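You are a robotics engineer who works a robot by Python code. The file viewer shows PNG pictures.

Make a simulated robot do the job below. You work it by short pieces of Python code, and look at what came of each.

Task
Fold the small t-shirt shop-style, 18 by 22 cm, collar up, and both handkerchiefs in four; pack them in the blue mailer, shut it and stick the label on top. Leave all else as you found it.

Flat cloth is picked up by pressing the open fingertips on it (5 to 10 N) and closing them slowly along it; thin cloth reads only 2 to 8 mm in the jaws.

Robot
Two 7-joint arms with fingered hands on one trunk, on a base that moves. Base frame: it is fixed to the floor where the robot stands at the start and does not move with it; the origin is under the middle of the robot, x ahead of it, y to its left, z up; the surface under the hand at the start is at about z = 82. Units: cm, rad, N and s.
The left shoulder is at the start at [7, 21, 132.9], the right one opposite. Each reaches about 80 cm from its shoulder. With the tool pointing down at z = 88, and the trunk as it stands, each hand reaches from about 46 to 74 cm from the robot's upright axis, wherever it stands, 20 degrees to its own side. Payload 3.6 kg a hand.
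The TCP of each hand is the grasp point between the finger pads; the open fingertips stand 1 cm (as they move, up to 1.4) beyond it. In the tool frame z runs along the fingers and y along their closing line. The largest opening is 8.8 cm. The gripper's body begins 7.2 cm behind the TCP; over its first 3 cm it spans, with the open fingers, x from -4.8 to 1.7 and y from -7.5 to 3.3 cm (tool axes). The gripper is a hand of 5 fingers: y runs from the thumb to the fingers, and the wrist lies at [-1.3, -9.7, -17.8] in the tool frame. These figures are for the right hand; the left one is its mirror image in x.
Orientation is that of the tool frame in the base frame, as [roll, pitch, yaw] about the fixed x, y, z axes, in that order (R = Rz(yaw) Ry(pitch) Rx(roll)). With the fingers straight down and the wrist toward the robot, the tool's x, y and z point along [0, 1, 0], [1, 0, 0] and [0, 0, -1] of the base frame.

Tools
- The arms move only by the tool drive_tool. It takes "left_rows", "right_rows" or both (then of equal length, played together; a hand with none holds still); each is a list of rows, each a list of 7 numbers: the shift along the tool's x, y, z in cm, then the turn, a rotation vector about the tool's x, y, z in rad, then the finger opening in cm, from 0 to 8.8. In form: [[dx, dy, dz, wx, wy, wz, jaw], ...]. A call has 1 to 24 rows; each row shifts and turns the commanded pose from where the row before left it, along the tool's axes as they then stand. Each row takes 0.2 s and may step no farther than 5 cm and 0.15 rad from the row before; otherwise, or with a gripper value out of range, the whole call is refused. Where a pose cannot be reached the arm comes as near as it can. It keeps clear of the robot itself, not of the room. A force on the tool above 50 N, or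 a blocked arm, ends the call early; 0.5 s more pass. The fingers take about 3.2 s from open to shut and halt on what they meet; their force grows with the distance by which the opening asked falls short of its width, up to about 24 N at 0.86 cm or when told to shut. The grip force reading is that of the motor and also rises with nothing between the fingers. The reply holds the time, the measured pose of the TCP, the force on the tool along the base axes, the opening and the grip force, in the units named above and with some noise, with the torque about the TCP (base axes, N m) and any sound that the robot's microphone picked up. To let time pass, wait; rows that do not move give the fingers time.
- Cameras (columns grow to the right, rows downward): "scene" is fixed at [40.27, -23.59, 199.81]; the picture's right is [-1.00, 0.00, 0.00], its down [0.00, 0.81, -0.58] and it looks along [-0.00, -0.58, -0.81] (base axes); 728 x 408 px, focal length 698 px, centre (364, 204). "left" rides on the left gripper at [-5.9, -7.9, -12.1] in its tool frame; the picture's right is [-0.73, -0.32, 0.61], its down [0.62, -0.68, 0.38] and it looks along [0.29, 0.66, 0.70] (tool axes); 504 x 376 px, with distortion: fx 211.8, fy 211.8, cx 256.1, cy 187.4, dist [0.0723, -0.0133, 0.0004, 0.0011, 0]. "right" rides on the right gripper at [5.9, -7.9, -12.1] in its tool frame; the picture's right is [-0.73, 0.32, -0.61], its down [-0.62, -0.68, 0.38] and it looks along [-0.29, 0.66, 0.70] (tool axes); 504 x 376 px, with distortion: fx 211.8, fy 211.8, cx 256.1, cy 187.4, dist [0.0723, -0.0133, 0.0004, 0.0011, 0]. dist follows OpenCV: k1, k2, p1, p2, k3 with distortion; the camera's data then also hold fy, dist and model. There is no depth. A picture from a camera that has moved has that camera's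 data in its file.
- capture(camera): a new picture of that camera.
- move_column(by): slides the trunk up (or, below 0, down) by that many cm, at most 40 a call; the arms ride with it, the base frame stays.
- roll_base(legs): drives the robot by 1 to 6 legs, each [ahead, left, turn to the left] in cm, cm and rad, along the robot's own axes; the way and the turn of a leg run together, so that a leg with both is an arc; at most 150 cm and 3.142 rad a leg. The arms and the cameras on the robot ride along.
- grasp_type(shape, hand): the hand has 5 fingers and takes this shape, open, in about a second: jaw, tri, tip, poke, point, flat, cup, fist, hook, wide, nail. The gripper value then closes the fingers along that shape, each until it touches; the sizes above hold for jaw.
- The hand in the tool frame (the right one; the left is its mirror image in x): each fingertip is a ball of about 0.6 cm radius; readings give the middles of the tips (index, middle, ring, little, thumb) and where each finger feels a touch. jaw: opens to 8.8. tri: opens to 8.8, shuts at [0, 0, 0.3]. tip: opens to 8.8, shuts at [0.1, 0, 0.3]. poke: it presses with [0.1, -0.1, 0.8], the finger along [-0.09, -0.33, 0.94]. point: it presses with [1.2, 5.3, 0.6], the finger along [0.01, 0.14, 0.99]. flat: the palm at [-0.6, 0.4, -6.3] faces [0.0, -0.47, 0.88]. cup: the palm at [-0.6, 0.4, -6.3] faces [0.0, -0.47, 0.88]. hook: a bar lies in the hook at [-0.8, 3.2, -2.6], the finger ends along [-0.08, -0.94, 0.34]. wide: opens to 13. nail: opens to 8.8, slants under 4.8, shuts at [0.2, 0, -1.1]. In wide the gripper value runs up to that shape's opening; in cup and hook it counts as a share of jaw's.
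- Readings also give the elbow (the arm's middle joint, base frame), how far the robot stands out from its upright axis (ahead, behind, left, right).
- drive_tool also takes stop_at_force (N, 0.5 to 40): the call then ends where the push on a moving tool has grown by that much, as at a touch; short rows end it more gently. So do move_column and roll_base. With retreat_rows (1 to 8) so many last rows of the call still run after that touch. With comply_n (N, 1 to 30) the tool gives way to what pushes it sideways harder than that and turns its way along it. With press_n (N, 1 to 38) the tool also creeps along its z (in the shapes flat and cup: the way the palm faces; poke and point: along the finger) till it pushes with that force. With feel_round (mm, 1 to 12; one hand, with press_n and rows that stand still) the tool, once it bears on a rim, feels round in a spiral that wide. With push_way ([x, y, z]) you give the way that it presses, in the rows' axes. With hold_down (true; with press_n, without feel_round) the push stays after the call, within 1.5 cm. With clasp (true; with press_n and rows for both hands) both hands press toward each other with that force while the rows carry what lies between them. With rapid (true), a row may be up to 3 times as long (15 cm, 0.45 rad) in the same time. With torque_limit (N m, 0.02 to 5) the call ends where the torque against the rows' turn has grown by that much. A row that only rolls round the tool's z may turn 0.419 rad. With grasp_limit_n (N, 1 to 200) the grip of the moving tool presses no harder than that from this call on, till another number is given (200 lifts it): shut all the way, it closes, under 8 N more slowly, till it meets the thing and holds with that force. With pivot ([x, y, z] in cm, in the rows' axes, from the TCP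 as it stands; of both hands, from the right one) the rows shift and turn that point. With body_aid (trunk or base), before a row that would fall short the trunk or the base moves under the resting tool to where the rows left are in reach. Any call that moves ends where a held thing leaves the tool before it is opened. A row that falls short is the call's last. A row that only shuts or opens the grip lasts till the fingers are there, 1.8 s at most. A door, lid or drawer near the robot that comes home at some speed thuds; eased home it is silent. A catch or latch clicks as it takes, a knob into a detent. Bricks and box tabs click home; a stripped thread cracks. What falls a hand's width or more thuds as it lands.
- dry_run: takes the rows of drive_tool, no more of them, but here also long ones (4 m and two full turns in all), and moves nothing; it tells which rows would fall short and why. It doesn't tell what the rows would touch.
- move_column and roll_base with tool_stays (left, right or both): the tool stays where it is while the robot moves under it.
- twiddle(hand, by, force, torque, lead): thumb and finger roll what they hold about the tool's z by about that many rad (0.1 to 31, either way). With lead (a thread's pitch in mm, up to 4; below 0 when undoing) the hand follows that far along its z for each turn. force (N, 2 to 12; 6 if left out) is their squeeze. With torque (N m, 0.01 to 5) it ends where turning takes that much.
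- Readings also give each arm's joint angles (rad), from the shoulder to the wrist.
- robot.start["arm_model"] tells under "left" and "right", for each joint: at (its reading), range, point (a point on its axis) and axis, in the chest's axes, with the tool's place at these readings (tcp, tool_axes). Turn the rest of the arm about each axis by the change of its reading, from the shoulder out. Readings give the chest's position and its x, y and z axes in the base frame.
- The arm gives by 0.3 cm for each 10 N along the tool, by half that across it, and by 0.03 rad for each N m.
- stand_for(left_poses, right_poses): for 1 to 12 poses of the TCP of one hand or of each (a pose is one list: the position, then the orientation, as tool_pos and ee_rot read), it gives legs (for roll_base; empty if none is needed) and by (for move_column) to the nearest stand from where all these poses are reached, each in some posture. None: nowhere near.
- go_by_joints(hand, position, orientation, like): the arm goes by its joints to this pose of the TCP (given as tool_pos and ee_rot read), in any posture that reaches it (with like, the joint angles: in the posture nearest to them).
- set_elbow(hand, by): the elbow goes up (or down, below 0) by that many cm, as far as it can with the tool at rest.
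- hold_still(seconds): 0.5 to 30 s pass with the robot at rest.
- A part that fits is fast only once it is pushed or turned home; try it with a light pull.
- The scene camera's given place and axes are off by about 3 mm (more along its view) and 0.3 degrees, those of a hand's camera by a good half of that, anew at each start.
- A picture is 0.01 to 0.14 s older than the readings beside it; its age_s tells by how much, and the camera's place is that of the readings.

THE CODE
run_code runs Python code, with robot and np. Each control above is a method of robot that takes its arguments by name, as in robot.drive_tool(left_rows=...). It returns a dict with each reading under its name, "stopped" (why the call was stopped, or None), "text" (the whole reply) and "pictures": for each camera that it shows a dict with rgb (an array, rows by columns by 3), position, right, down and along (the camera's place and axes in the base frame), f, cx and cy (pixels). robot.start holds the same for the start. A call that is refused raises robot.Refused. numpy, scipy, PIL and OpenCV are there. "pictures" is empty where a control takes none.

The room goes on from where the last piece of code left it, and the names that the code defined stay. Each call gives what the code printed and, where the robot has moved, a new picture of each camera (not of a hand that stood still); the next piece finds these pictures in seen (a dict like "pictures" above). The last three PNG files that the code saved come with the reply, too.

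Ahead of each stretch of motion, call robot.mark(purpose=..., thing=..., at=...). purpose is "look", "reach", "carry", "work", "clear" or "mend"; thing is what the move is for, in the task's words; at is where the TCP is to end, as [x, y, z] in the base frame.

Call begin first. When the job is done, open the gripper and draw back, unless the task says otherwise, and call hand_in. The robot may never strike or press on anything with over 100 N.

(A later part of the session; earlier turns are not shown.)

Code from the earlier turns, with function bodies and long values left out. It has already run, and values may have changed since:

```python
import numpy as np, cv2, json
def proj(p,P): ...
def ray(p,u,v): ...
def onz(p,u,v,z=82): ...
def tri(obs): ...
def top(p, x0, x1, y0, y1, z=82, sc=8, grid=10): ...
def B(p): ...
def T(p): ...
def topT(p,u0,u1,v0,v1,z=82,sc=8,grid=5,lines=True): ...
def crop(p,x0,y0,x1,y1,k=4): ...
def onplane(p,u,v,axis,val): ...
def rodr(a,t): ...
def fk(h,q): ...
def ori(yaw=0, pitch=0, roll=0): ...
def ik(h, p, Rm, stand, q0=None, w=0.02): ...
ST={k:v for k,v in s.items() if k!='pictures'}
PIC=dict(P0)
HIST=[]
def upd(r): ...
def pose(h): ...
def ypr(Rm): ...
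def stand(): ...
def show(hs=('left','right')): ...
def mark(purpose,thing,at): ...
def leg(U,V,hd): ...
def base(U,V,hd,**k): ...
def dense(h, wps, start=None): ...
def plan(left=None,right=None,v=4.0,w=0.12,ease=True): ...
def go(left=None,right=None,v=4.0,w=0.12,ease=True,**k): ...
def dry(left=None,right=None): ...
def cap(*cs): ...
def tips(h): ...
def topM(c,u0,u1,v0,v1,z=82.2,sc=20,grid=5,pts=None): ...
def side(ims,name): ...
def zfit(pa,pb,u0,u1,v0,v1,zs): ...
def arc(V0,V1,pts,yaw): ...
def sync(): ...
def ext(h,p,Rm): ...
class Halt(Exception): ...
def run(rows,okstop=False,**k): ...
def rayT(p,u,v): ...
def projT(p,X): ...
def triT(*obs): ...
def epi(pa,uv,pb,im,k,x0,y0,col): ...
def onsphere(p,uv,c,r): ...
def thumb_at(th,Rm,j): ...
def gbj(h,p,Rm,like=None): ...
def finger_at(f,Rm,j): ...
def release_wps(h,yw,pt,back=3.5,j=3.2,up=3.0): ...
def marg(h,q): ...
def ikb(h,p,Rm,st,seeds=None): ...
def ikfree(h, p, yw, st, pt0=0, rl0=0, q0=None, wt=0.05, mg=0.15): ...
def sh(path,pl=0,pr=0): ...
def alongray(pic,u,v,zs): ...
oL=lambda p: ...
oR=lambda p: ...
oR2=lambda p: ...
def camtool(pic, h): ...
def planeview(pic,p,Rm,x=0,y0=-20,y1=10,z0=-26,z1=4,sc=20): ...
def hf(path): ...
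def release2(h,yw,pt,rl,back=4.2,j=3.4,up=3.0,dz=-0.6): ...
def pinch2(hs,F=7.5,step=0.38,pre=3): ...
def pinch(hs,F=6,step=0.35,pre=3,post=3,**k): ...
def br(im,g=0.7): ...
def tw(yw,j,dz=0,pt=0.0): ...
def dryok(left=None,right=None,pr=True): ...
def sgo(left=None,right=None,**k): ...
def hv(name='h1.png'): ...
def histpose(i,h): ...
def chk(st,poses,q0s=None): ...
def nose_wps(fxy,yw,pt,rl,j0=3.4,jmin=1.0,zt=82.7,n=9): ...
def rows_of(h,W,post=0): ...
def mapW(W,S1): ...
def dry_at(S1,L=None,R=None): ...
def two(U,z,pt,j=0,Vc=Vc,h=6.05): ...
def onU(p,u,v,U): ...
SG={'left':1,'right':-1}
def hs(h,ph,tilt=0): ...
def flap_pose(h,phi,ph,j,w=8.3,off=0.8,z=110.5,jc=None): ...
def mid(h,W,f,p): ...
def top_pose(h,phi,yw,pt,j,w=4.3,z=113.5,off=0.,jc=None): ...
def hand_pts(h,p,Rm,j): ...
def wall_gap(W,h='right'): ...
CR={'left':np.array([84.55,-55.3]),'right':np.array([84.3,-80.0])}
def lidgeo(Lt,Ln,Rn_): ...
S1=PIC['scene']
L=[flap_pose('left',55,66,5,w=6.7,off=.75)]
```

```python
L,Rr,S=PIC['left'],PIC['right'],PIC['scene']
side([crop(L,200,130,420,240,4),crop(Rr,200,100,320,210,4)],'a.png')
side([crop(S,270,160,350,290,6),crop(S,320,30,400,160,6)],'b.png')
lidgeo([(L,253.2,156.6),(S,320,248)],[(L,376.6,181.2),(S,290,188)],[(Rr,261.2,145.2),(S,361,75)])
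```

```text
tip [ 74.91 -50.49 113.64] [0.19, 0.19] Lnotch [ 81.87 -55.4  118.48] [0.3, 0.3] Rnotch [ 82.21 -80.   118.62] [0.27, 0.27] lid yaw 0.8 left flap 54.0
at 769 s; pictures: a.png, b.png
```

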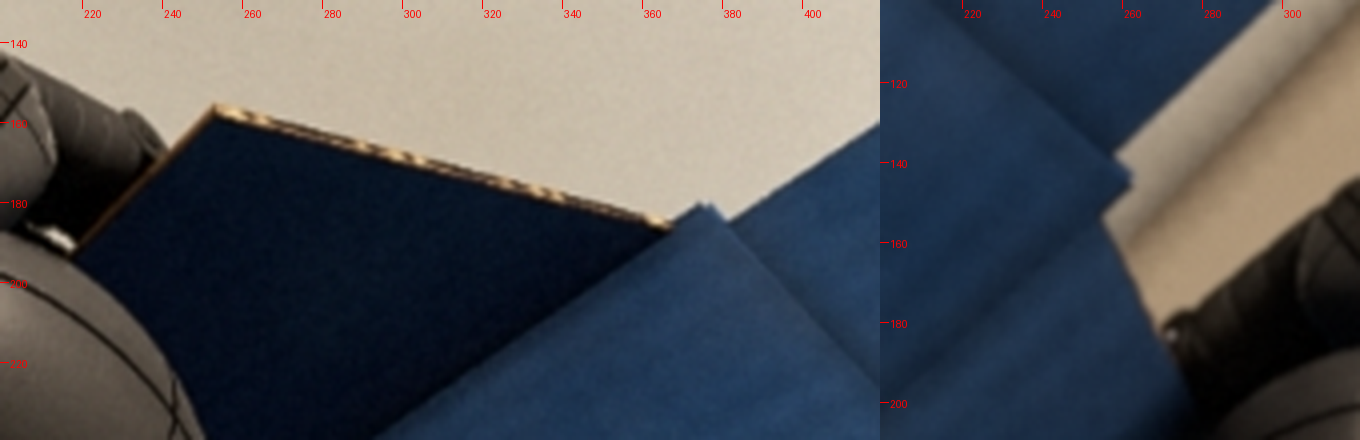

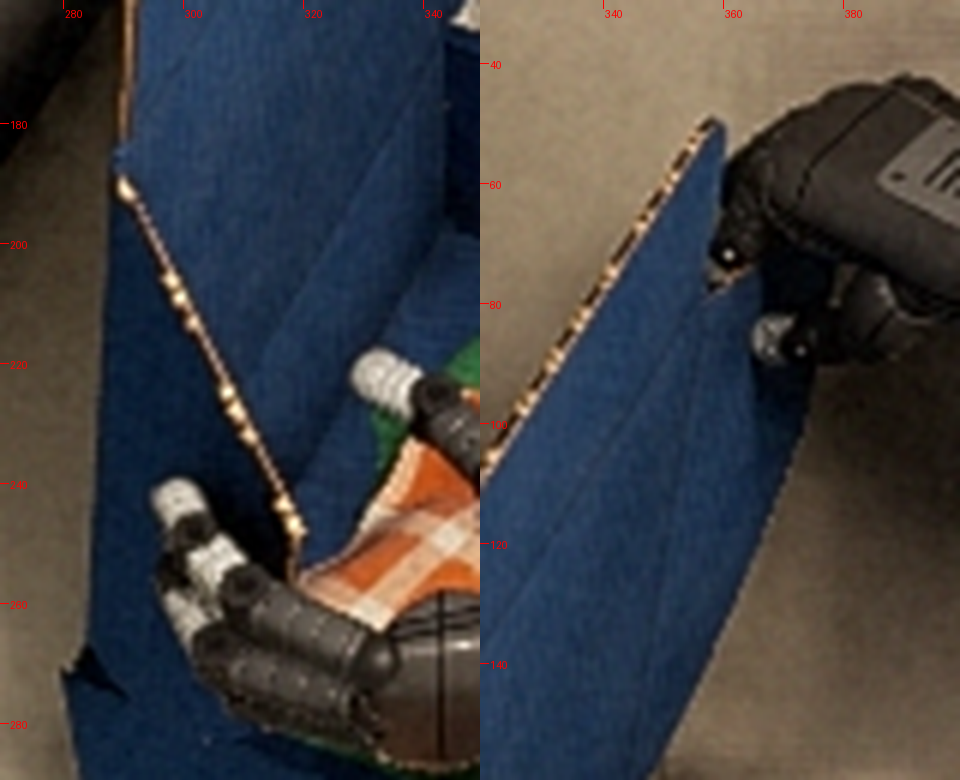

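```python
CR['left']=np.array([83.4,-55.4]);CR['right']=np.array([83.6,-80.0])
W=[flap_pose('left',phi,ph,5.0,w=w,off=0.85,z=110.8) for phi,ph,w in((68,64,6.2),(84,62,6.8),(100,60,7.0),(112,58,7.0))]
chk(stand(),{'left':[(a,b) for a,b,c in W]})
mark('work','left dust flap of the blue mailer',W[-1][0])
sgo(W,None,v=1.2,stop_at_force=9,okstop=True);show();cap('right');hv('h1.png')
crop(PIC['scene'],240,20,520,380,3).save('s1.png')
```

```text
l [ 76. -55. 111.] e 0.0 q [ 0.1  -0.05 -0.62  1.76 -1.37 -1.02  2.79] mg 0.22 7 elb [ 36. -35. 104.] wr [ 56. -56. 110.]
l [ 75. -56. 111.] e 0.0 q [ 0.08 -0.06 -0.65  1.78 -1.38 -1.02  2.78] mg 0.22 7 elb [ 35. -36. 104.] wr [ 55. -57. 110.]
l [ 75. -58. 111.] e 0.0 q [ 0.09 -0.08 -0.68  1.75 -1.38 -1.01  2.79] mg 0.22 7 elb [ 36. -36. 104.] wr [ 54. -58. 110.]
l [ 75. -60. 111.] e 0.0 q [ 0.11 -0.08 -0.7   1.73 -1.36 -1.    2.79] mg 0.21 7 elb [ 36. -36. 104.] wr [ 54. -58. 110.]
left joints allow a turn about the tool's z of: [5.585, -0.524]|stops so far: 1, the hardest at 50 N
t 772.5 stand [ 20.97 -50.75 -10.08 133.8 ] stopped None
left [ 74.68 -59.61 110.83] ypr [ 58.2  -0.2 -89.8] F [ 1.1  2.8 -0.7] w 4.99 gf 0.0 elb [ 38. -35. 104.] q [ 0.14 -0.02 -0.77  1.76 -1.31 -1.09  2.8 ]
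right [ 83.34 -84.15 113.5 ] ypr [-13.6  32.   -0.1] F [-0.4 -2.2 -0.2] w 0.15 gf 12.0 elb [ 40. -86. 111.] q [ 0.55  0.37 -0.32  1.73  0.04 -1.02  0.48]
at 773 s; pictures: scene, left, h1.png, s1.png
```

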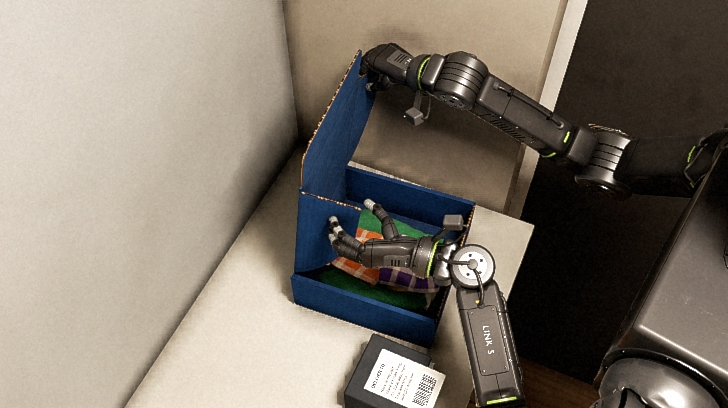

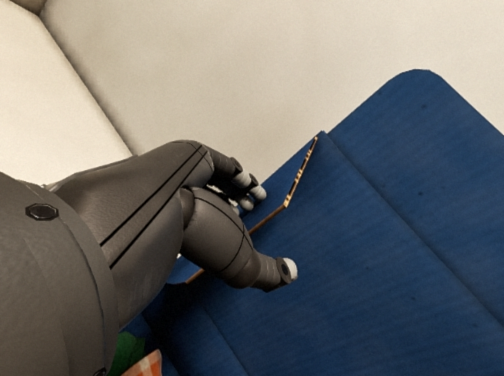

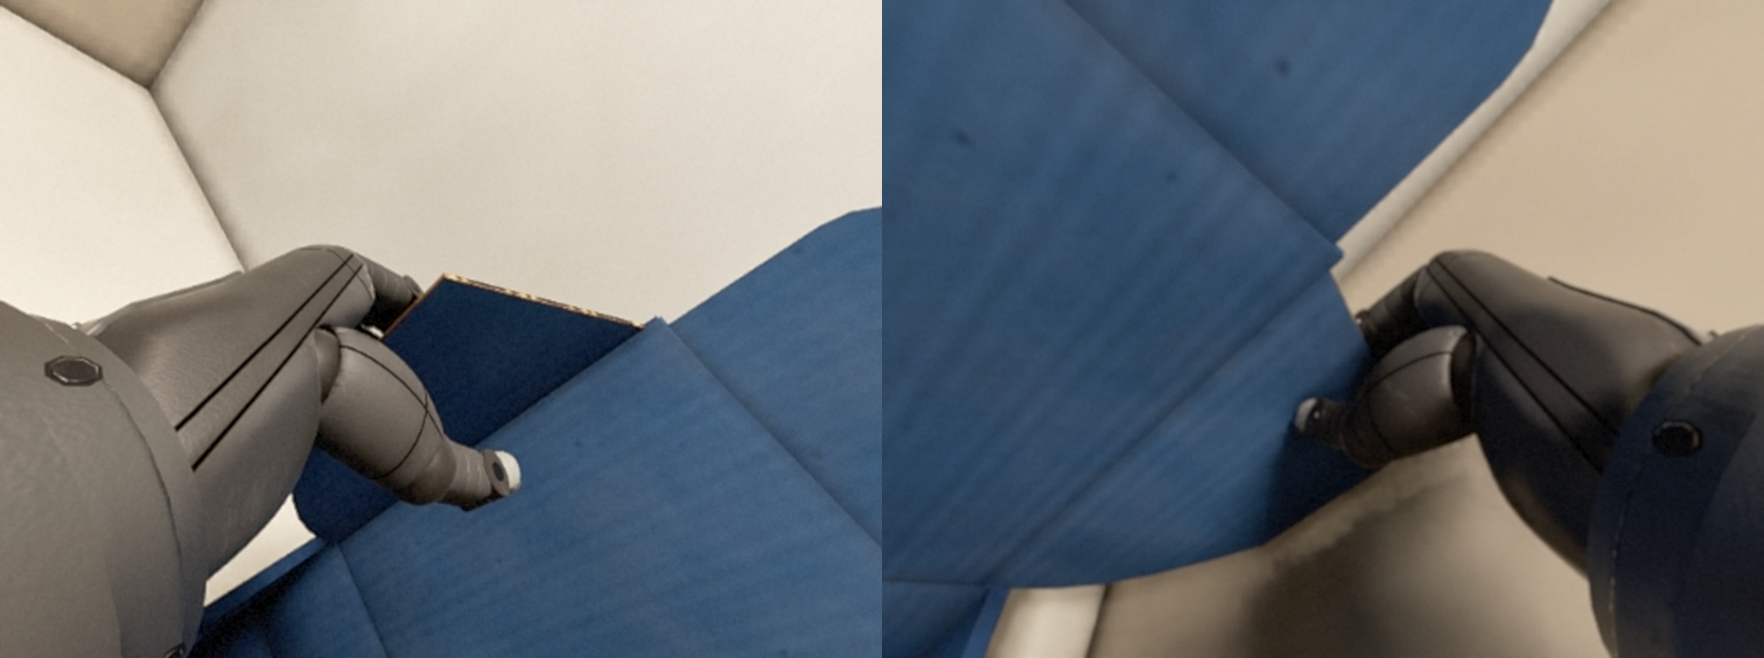

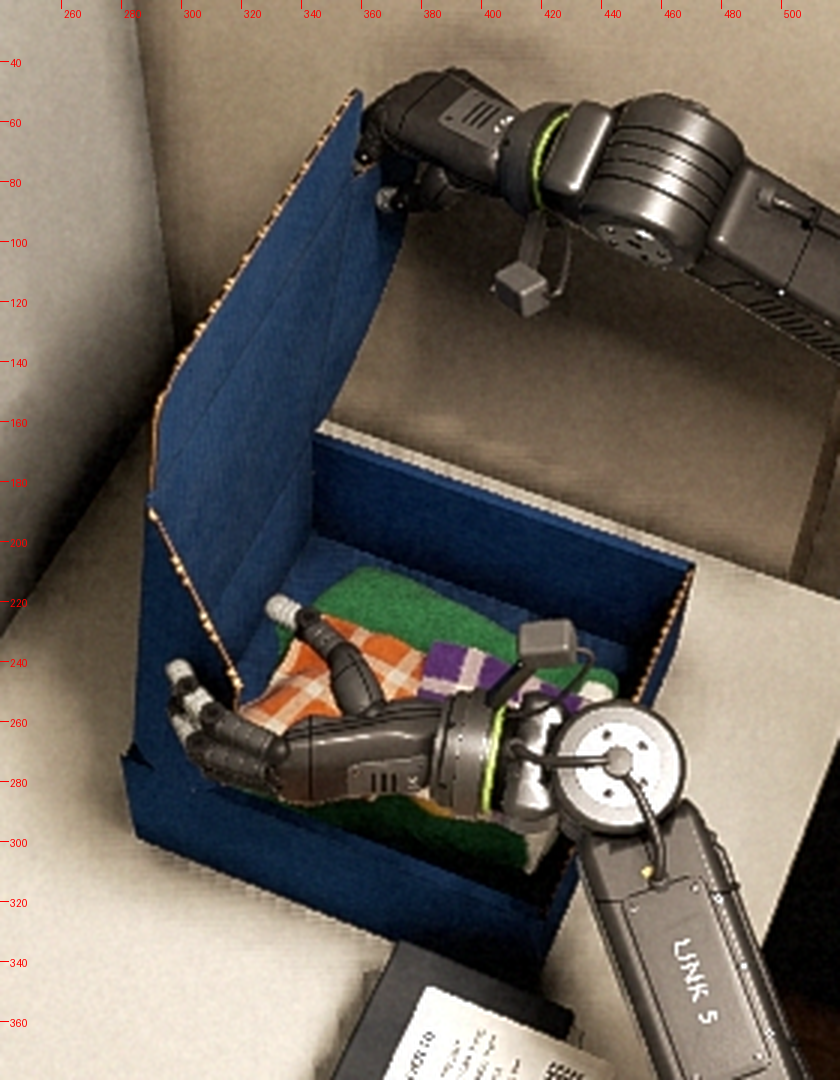

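```python
cap();L,Rr,S=PIC['left'],PIC['right'],PIC['scene']
side([crop(L,220,110,360,250,5),crop(Rr,200,100,320,210,5)],'a.png')
side([crop(S,280,150,400,320,5),crop(S,320,30,400,160,6)],'b.png')
topM('scene',50,95,-92,-40,z=92.2,sc=18,pts=[]).save('c.png')
```

```text
at 773 s; pictures: a.png, b.png, c.png
```

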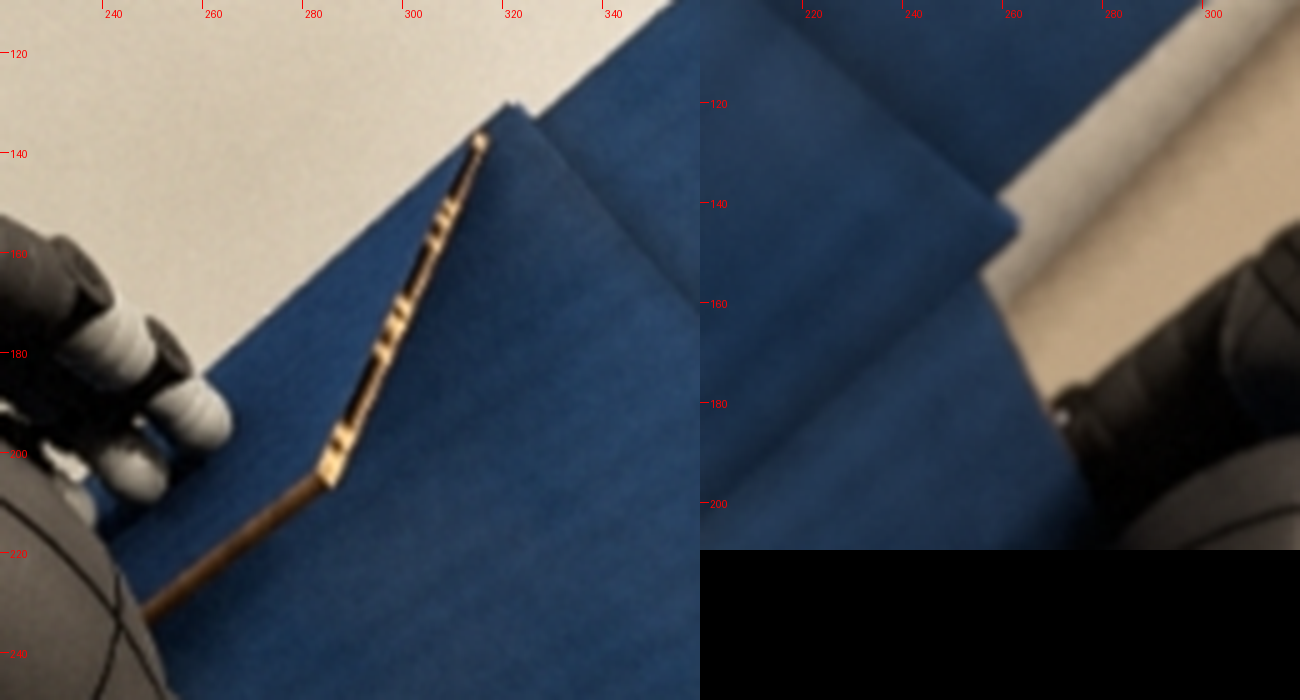

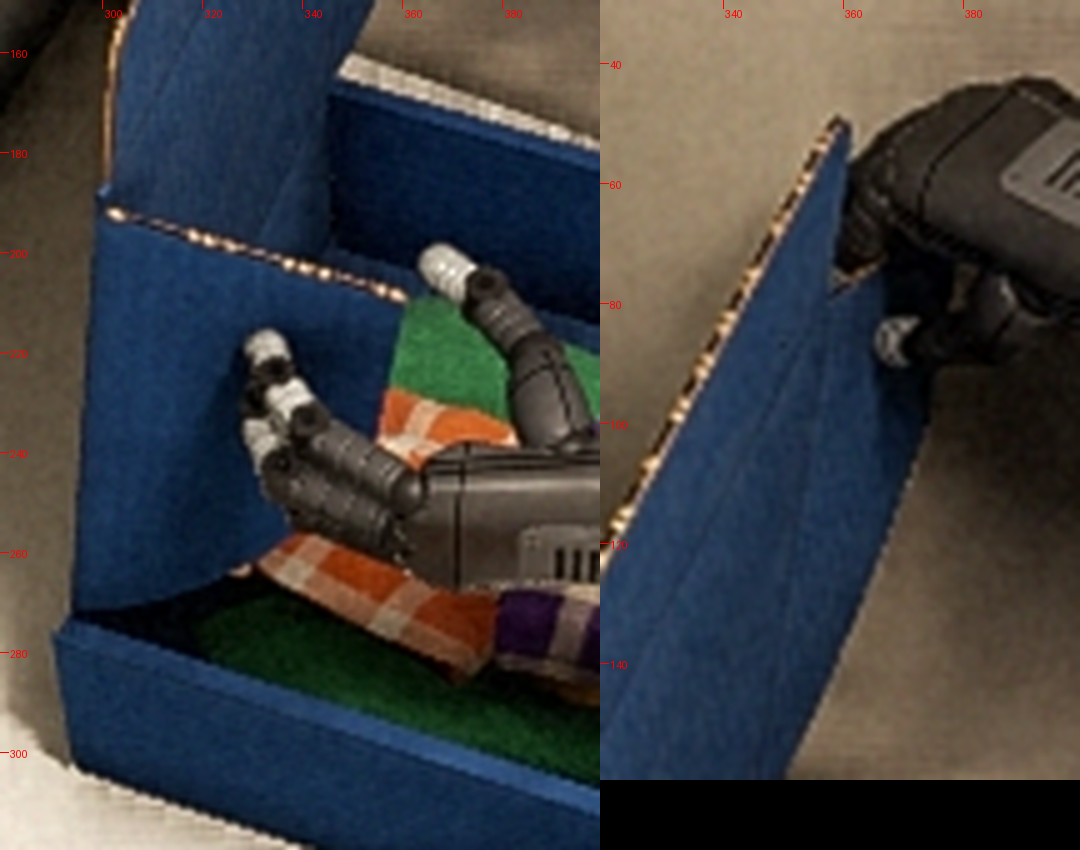

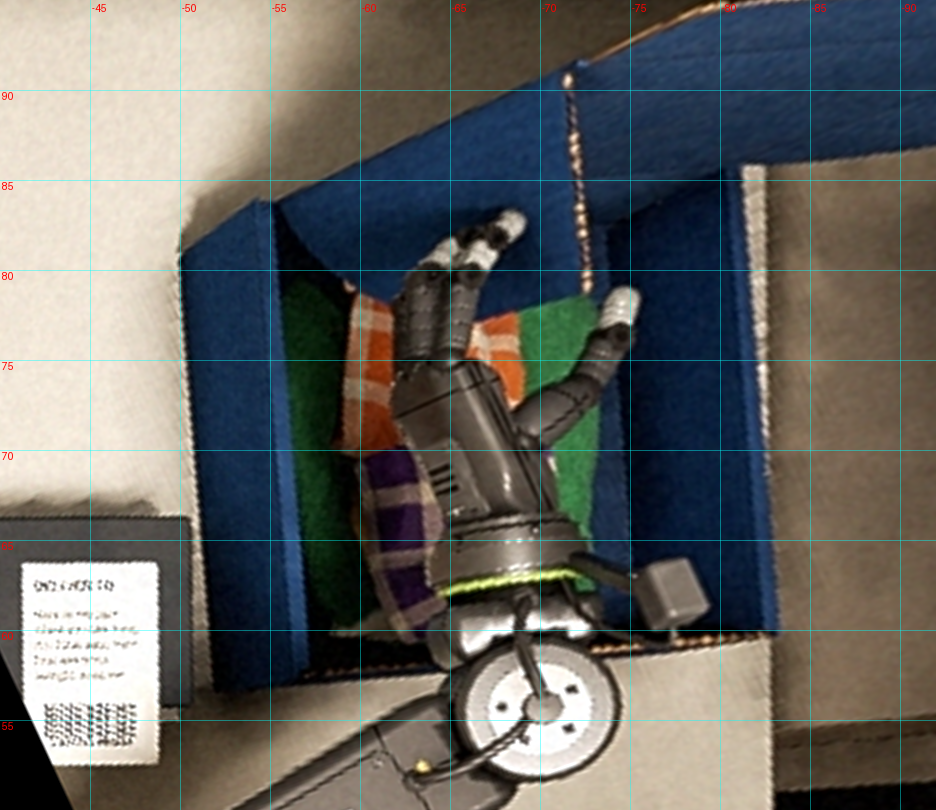

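```python
lidgeo([(L,284.5,203.5),(S,360,208.5)],[(L,321,130),(S,299.5,186)],[(Rr,262.5,144.5),(S,360,75)])
print(tips('left').round(1))
for ln in ST['text'].split('\n'): print(ln[:400])
```

```text
tip [ 72.51 -59.21 113.68] [0.12, 0.12] Lnotch [ 80.62 -55.74 118.66] [0.08, 0.08] Rnotch [ 82.37 -80.07 118.59] [0.2, 0.2] lid yaw 4.1 left flap 109.1
[[ 76.7 -57.2 111.3]
 [ 76.6 -57.1 109.9]
 [ 76.3 -56.9 108.5]
 [ 75.6 -56.3 107.2]
 [ 73.1 -62.4 110.8]]
time: 772.5
left_tool_pos: [42.43, -85.61, 110.83]
left_ee_rot: [-2.36, 1.566, 2.932]
left_force: [2.2, 2.1, -0.7]
left_ft_torque: [0.01, 0.06, -0.02]
left_grip_width: 4.99
left_gripper_force: 0.0
left_shape: jaw
left_fingertips: [[-0.46, 3.1, 0.42], [0.94, 3.17, 0.27], [2.31, 3.12, -0.02], [3.63, 3.33, -0.96], [0.06, -3.18, 0.16]]
left_touch: [[-0.54, 2.79, 0.8], [0.44, 3.02, 0.99], -, -, -]
left_joint angles: [0.145, -0.016, -0.77, 1.759, -1.311, -1.091, 2.8]
left_elbow: [19.6, -47.6, 103.8]
right_tool_pos: [39.89, -111.51, 113.5]
right_ee_rot: [2.583, 0.002, 0.896]
right_force: [-1.3, -1.8, -0.2]
right_ft_torque: [-0.05, 0.13, 0.09]
right_grip_width: 0.15
right_gripper_force: 12.0
right_shape: jaw
right_fingertips: [[0.5, 0.31, 0.31], [-0.85, 0.51, 0.29], [-2.44, 1.02, 0.0], [-3.71, 1.49, -1.15], [0.01, -0.97, 0.15]]
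right_touch: [[0.75, 1.21, -2.95], [-0.93, 0.13, 0.09], [-2.42, 0.57, -0.15], [-3.67, 1.14, -1.04], [0.13, -0.47, 0.41]]
right_joint angles: [0.552, 0.37, -0.321, 1.728, 0.035, -1.018, 0.478]
right_elbow: [-0.2, -94.5, 110.59]
left joints allow a turn about the tool's z of: [5.585, -0.524]
trunk travel left (down, up): [-87.4, 6.6]
robot x, y, heading: [-2.48, -54.86, -0.613]
stands out: [69.0, 27.0, 27.0, 38.0]
chest position: [-1.95, -55.14, 133.8]
chest axes: [[0.8162, -0.5777, -0.0025], [0.5777, 0.8162, 0.0008], [0.0016, -0.0021, 1.0]]
stops so far: 1, the hardest at 50 N
at 773 s; pictures: none, as the robot has not moved
```

```python
CR['right']=np.array([83.45,-79.95])
W=[top_pose('right',phi,yw,32,0,w=4.2,z=z) for phi,yw,z in((5,-25,113.45),(19,-39,113.3),(36,-52,113.1))]
print([w[0].round(1) for w in W]);print(wall_gap(W))
chk(stand(),{'right':[(a,b) for a,b,c in W]})
mark('work','right dust flap of the blue mailer',W[-1][0])
sgo(None,W,v=0.8,w=0.06,stop_at_force=12,grasp_limit_n=20,okstop=True);show();cap();hv('h1.png')
print(ST['right_ft_torque'],ST['right_fingertips'])
crop(PIC['scene'],240,20,520,380,3).save('s1.png')
```

```text
[array([ 83.1, -84.1, 113.4]), array([ 82.1, -83.9, 113.3]), array([ 81. , -83.3, 113.1])]
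[1.4 1.5 1.7 2.  2.4 3.  3.3]
r [ 83. -84. 113.] e 0.0 q [ 0.53  0.1  -0.17  1.69 -0.29 -1.08  0.44] mg 0.33 6 elb [ 41. -78. 109.] wr [ 67. -78. 123.]
r [ 82. -84. 113.] e 0.0 q [ 0.53 -0.05 -0.15  1.65 -0.65 -1.17  0.59] mg 0.24 6 elb [ 42. -74. 109.] wr [ 68. -74. 123.]
r [ 81. -83. 113.] e 0.0 q [ 0.55 -0.19 -0.12  1.57 -0.97 -1.25  0.74] mg 0.16 6 elb [ 43. -70. 110.] wr [ 69. -70. 123.]
right joints allow a turn about the tool's z of: [0.349, -3.142]|stops so far: 1, the hardest at 50 N
t 775.8 stand [ 20.97 -50.75 -10.08 133.89] stopped None
left [ 74.74 -59.67 110.87] ypr [ 58.1  -0.1 -89.9] F [0.9 1.2 0. ] w 5.04 gf 0.0 elb [ 38. -35. 104.] q [ 0.15 -0.02 -0.77  1.75 -1.31 -1.09  2.8 ]
right [ 81.   -83.26 113.16] ypr [-52.2  31.4   0.4] F [ 0.7 -1.9  0.7] w 0.0 gf 20.4 elb [ 43. -74. 110.] q [ 0.57 -0.03 -0.3   1.6  -0.82 -1.41  0.85]
[0.36, 0.07, 0.04] [[0.4, 0.26, 0.38], [-0.89, 0.54, 0.35], [-2.28, 1.1, 0.0], [-3.72, 1.42, -1.14], [0.03, -0.79, 0.2]]
at 776 s; pictures: scene, right, h1.png, s1.png
```

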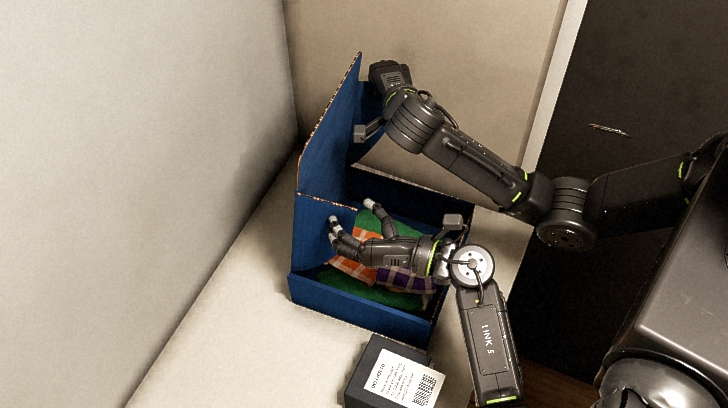

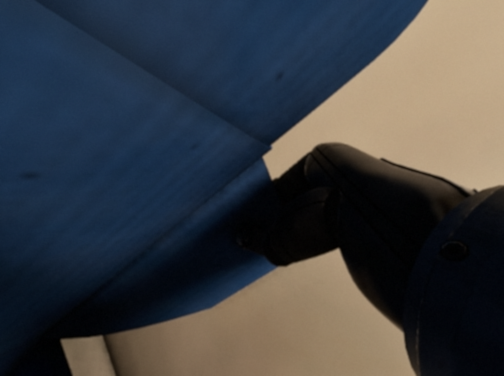

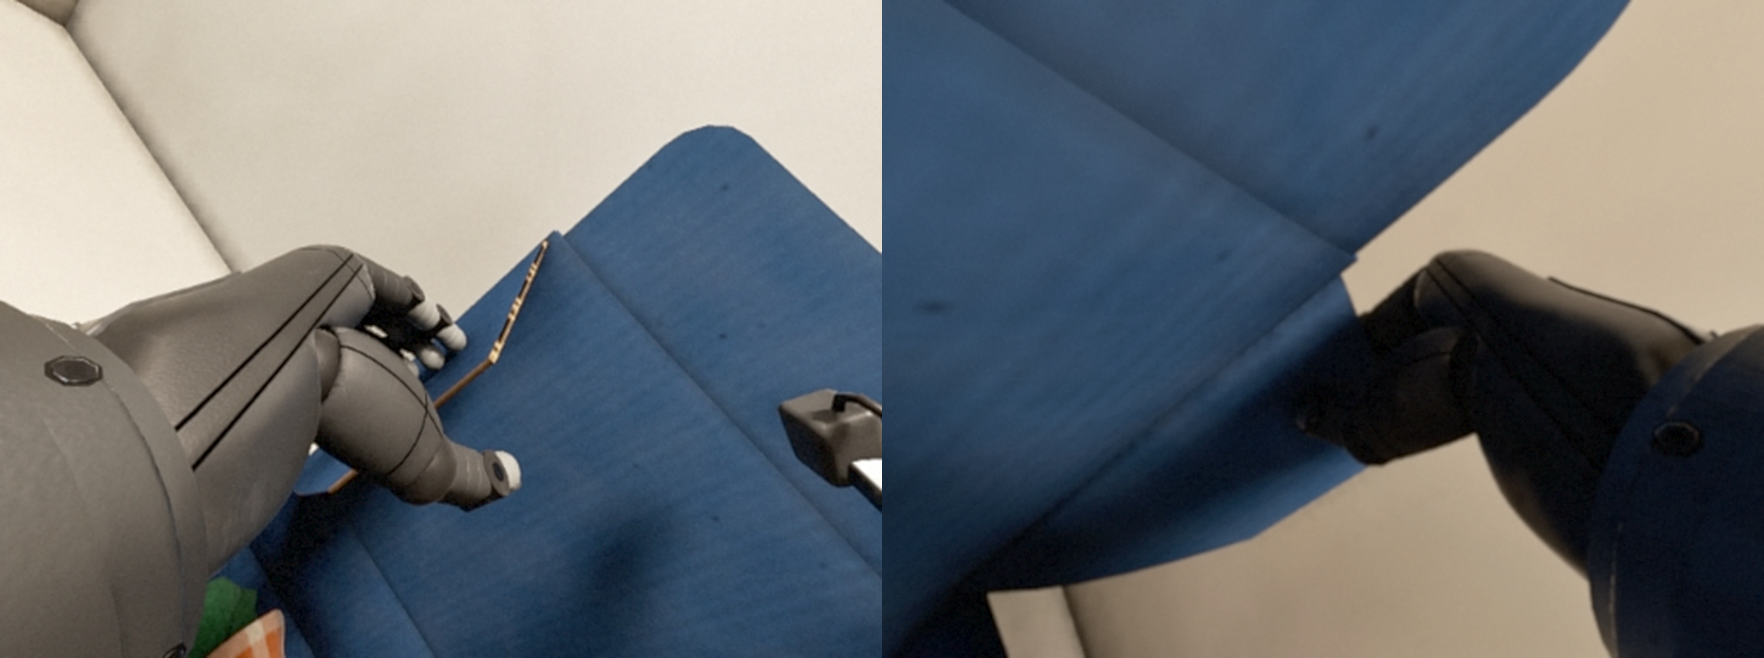

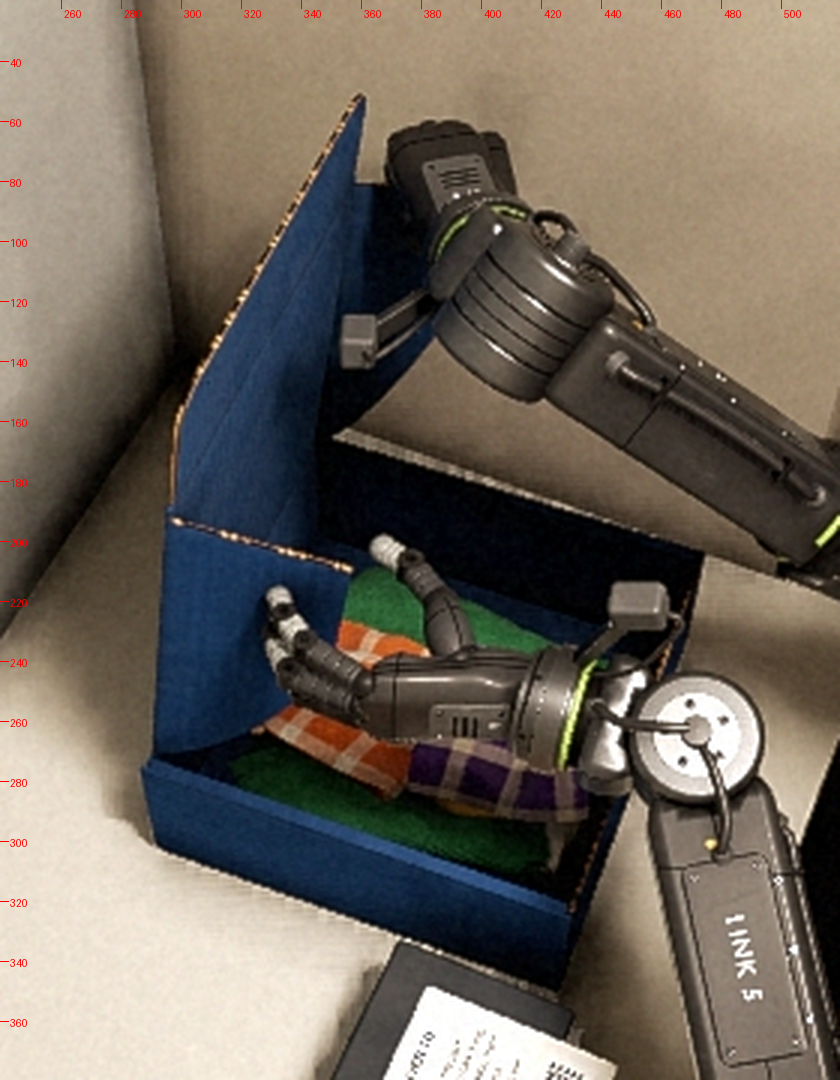

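```python
L,Rr,S=PIC['left'],PIC['right'],PIC['scene']
lidgeo([(L,283,202.5),(S,356.5,209)],[(L,317.5,132),(S,295.5,188)],[(Rr,271,148),(S,358,78)])
def idx_pose(h,phi,yw,pt,j,w,z,off=0.85,lidyaw=2):
    s=SG[h];a=np.radians(phi+s*lidyaw);d=np.array([-np.sin(a),s*np.cos(a)]);n=np.array([np.cos(a),s*np.sin(a)])
    F=CR[h]+w*d+off*n;Rm=ori(yw,pt,0)
    return (np.array([F[0],F[1],z])-Rm@np.array([-s*0.5,j/2+.6,.35]),Rm,j)
CR['right']=np.array([83.5,-79.8])
W=[idx_pose('right',*a) for a in((50,-50,32,2.0,5.3,112.0),(64,-46,32,3.0,6.5,111.3),(82,-40,32,3.2,6.8,111.0),(100,-33,32,3.2,6.8,111.0),(114,-27,32,3.2,6.8,111.0))]
print([w[0].round(1) for w in W]);print(wall_gap(W))
chk(stand(),{'right':[(a,b) for a,b,c in W]});print(dryok(None,W))
pl,Rl=pose('left');PL=hand_pts('left',pl,Rl,5)
for w_ in W:
    PR=hand_pts('right',*w_);D=np.linalg.norm(PR[:,None]-PL[None],axis=2);i=np.unravel_index(D.argmin(),D.shape);print(D.min().round(1),PR[i[0]].round(1),PL[i[1]].round(1))
```

```text
tip [ 73.03 -59.09 113.52] [0.19, 0.19] Lnotch [ 81.17 -55.53 118.33] [0.04, 0.04] Rnotch [ 82.51 -79.77 118.34] [0.03, 0.03] lid yaw 3.2 left flap 110.4
[array([ 78.8, -83.1, 111.4]), array([ 76.4, -82.5, 110.5]), array([ 75.1, -80.9, 110.1]), array([ 74.7, -79. , 110.1]), array([ 74.8, -77.6, 110.1])]
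[3.2 3.3 4.5 5.9 7.2 7.8]
r [ 79. -83. 111.] e 0.0 q [ 0.45 -0.17 -0.14  1.68 -0.93 -1.23  0.72] mg 0.18 6 elb [ 40. -70. 108.] wr [ 66. -70. 121.]
r [ 76. -83. 110.] e 0.0 q [ 0.34 -0.14 -0.16  1.81 -0.86 -1.21  0.66] mg 0.2 6 elb [ 38. -70. 106.] wr [ 63. -71. 120.]
r [ 75. -81. 110.] e 0.0 q [ 0.27 -0.1  -0.19  1.91 -0.76 -1.2   0.6 ] mg 0.22 6 elb [ 35. -71. 105.] wr [ 61. -71. 120.]
r [ 75. -79. 110.] e 0.0 q [ 0.23 -0.05 -0.23  1.98 -0.64 -1.18  0.54] mg 0.24 6 elb [ 34. -72. 105.] wr [ 59. -70. 120.]
r [ 75. -78. 110.] e 0.0 q [ 0.23 -0.01 -0.25  2.   -0.53 -1.16  0.5 ] mg 0.26 6 elb [ 34. -73. 105.] wr [ 59. -71. 120.]
True
7.3 [ 73.7 -67.9 116.4] [ 73.2 -63.2 110.9]
6.8 [ 63.2 -65.9 120.4] [ 60.3 -60.  118.8]
5.3 [ 60.7 -65.7 120.1] [ 59.2 -61.8 116.8]
5.1 [ 59.1 -65.7 120.1] [ 59.2 -61.8 116.8]
5.3 [ 58.5 -65.9 120.1] [ 59.2 -61.8 116.8]
at 776 s; pictures: scene
```

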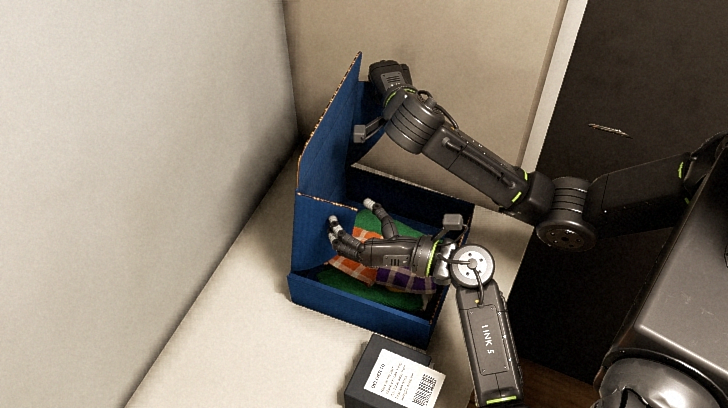

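```python
mark('work','right dust flap of the blue mailer',W[-1][0])
sgo(None,W,v=[0.6,0.8,1.1,1.1,1.1],w=0.08,stop_at_force=9,okstop=True);show();cap();hv('h1.png')
print([l for l in ST['text'].split('\n') if 'touch' in l])
crop(PIC['scene'],240,20,520,380,3).save('s1.png')
```

```text
right joints allow a turn about the tool's z of: [0.349, -4.363]|stops so far: 1, the hardest at 50 N|stopped in row 12 (right hand): the force on the tool changed by as much as was asked; the commanded pose now lies on the row's line, as far along as the tool got
STOP stopped in row 12 (right hand): the force on the tool changed by as much as was asked; the commanded pose now lies on the row's line, as far along as the tool got
t 780.2 stand [ 20.97 -50.75 -10.08 133.8 ] stopped stopped in row 12 (right hand): the force on the tool changed by as much as was asked; the commanded pose now lies on the row's line, as far along as the tool got
left [ 74.63 -59.66 110.83] ypr [ 58.1  -0.2 -89.8] F [-1.   0.1 -2.8] w 4.91 gf 0.0 elb [ 38. -35. 104.] q [ 0.15 -0.02 -0.77  1.76 -1.31 -1.09  2.8 ]
right [ 75.06 -80.51 110.27] ypr [-38.7  32.5   0.7] F [ 2.7 -4.9  3.8] w 3.26 gf 0.1 elb [ 35. -75. 105.] q [ 0.29  0.05 -0.32  1.96 -0.68 -1.29  0.71]
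['left_touch: [[-0.8, 3.21, 1.03], -, -, -, -]', 'right_touch: [[0.93, 2.68, -3.64], -, -, -, -]']
at 780 s; pictures: scene, right, h1.png, s1.png
```

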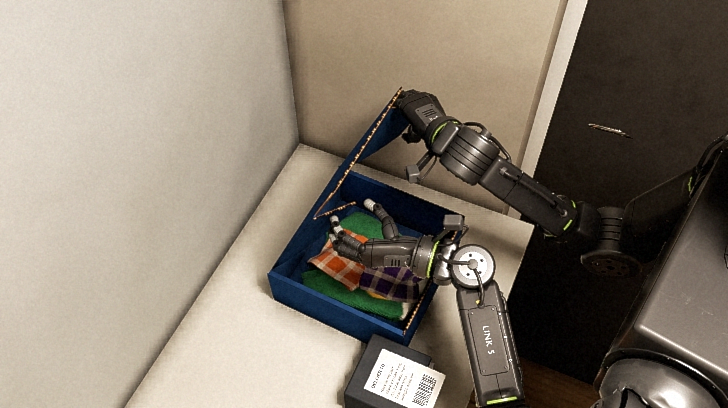

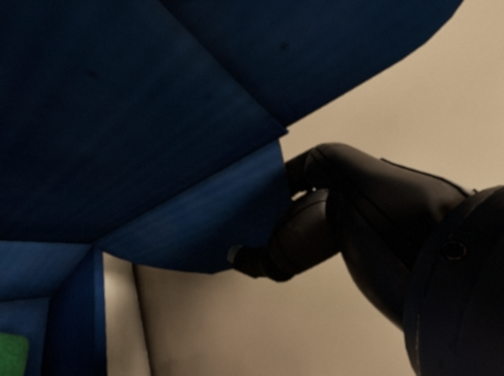

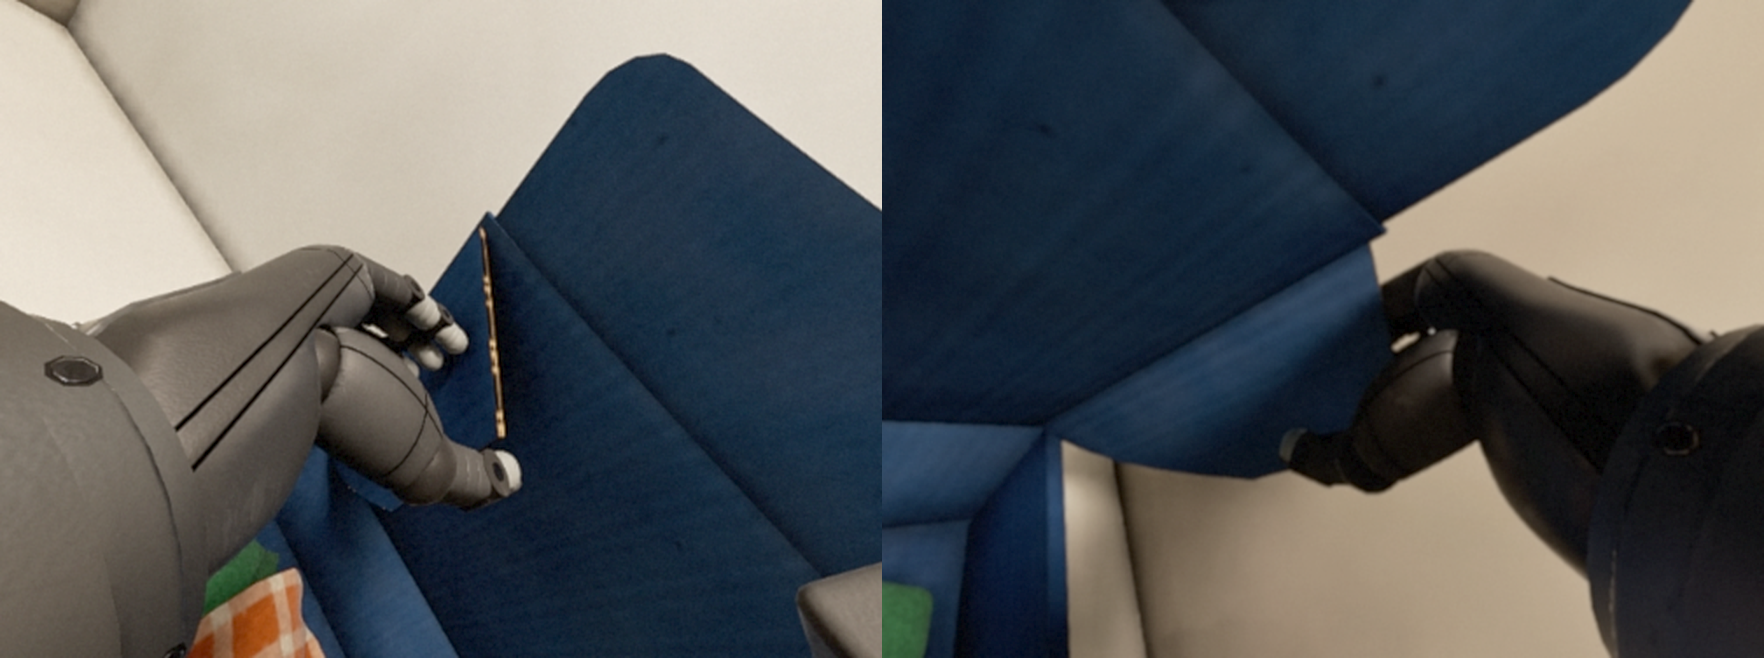

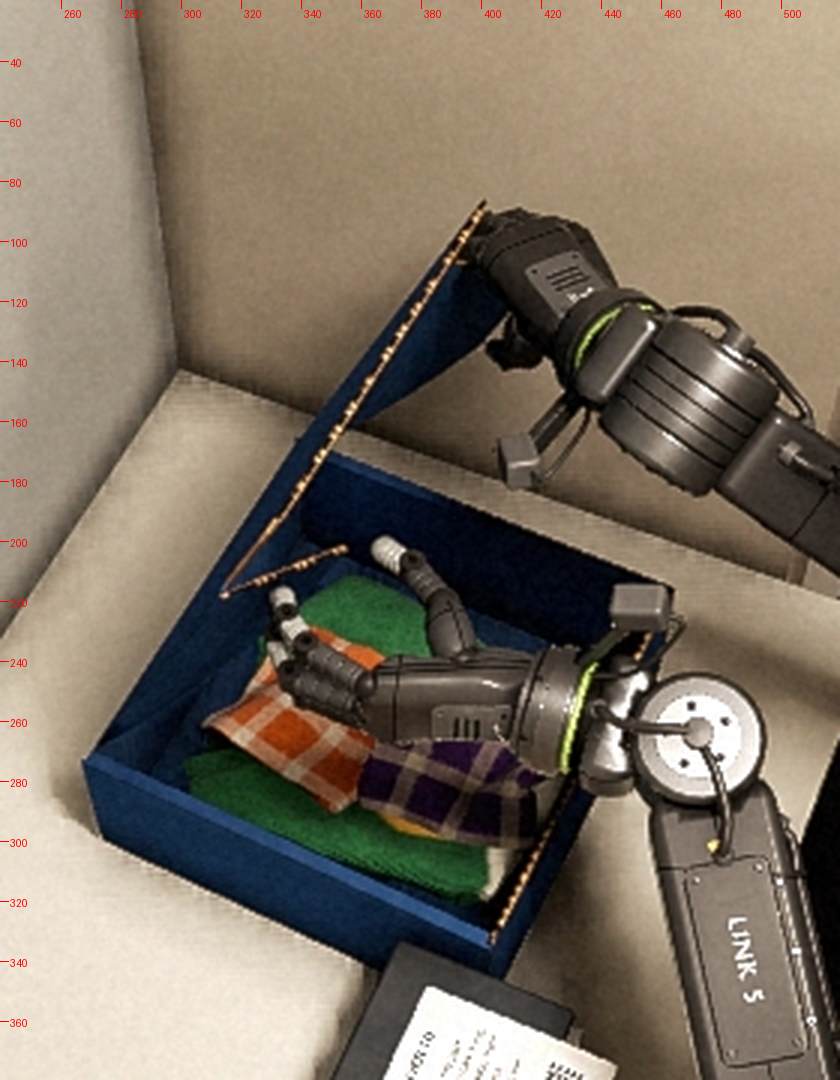

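```python
L,Rr,S=PIC['left'],PIC['right'],PIC['scene']
side([crop(L,220,100,360,300,4),crop(Rr,60,100,320,300,4)],'a.png')
side([topM('scene',50,95,-92,-36,z=92.2,sc=15,pts=[]),topM(HIST[-2]['scene'],50,95,-62,-36,z=92.2,sc=15,pts=[])],'c.png')
side([crop(S,290,170,380,260,7),crop(S,360,70,440,170,7)],'b.png')
```

```text
at 780 s; pictures: a.png, c.png, b.png
```

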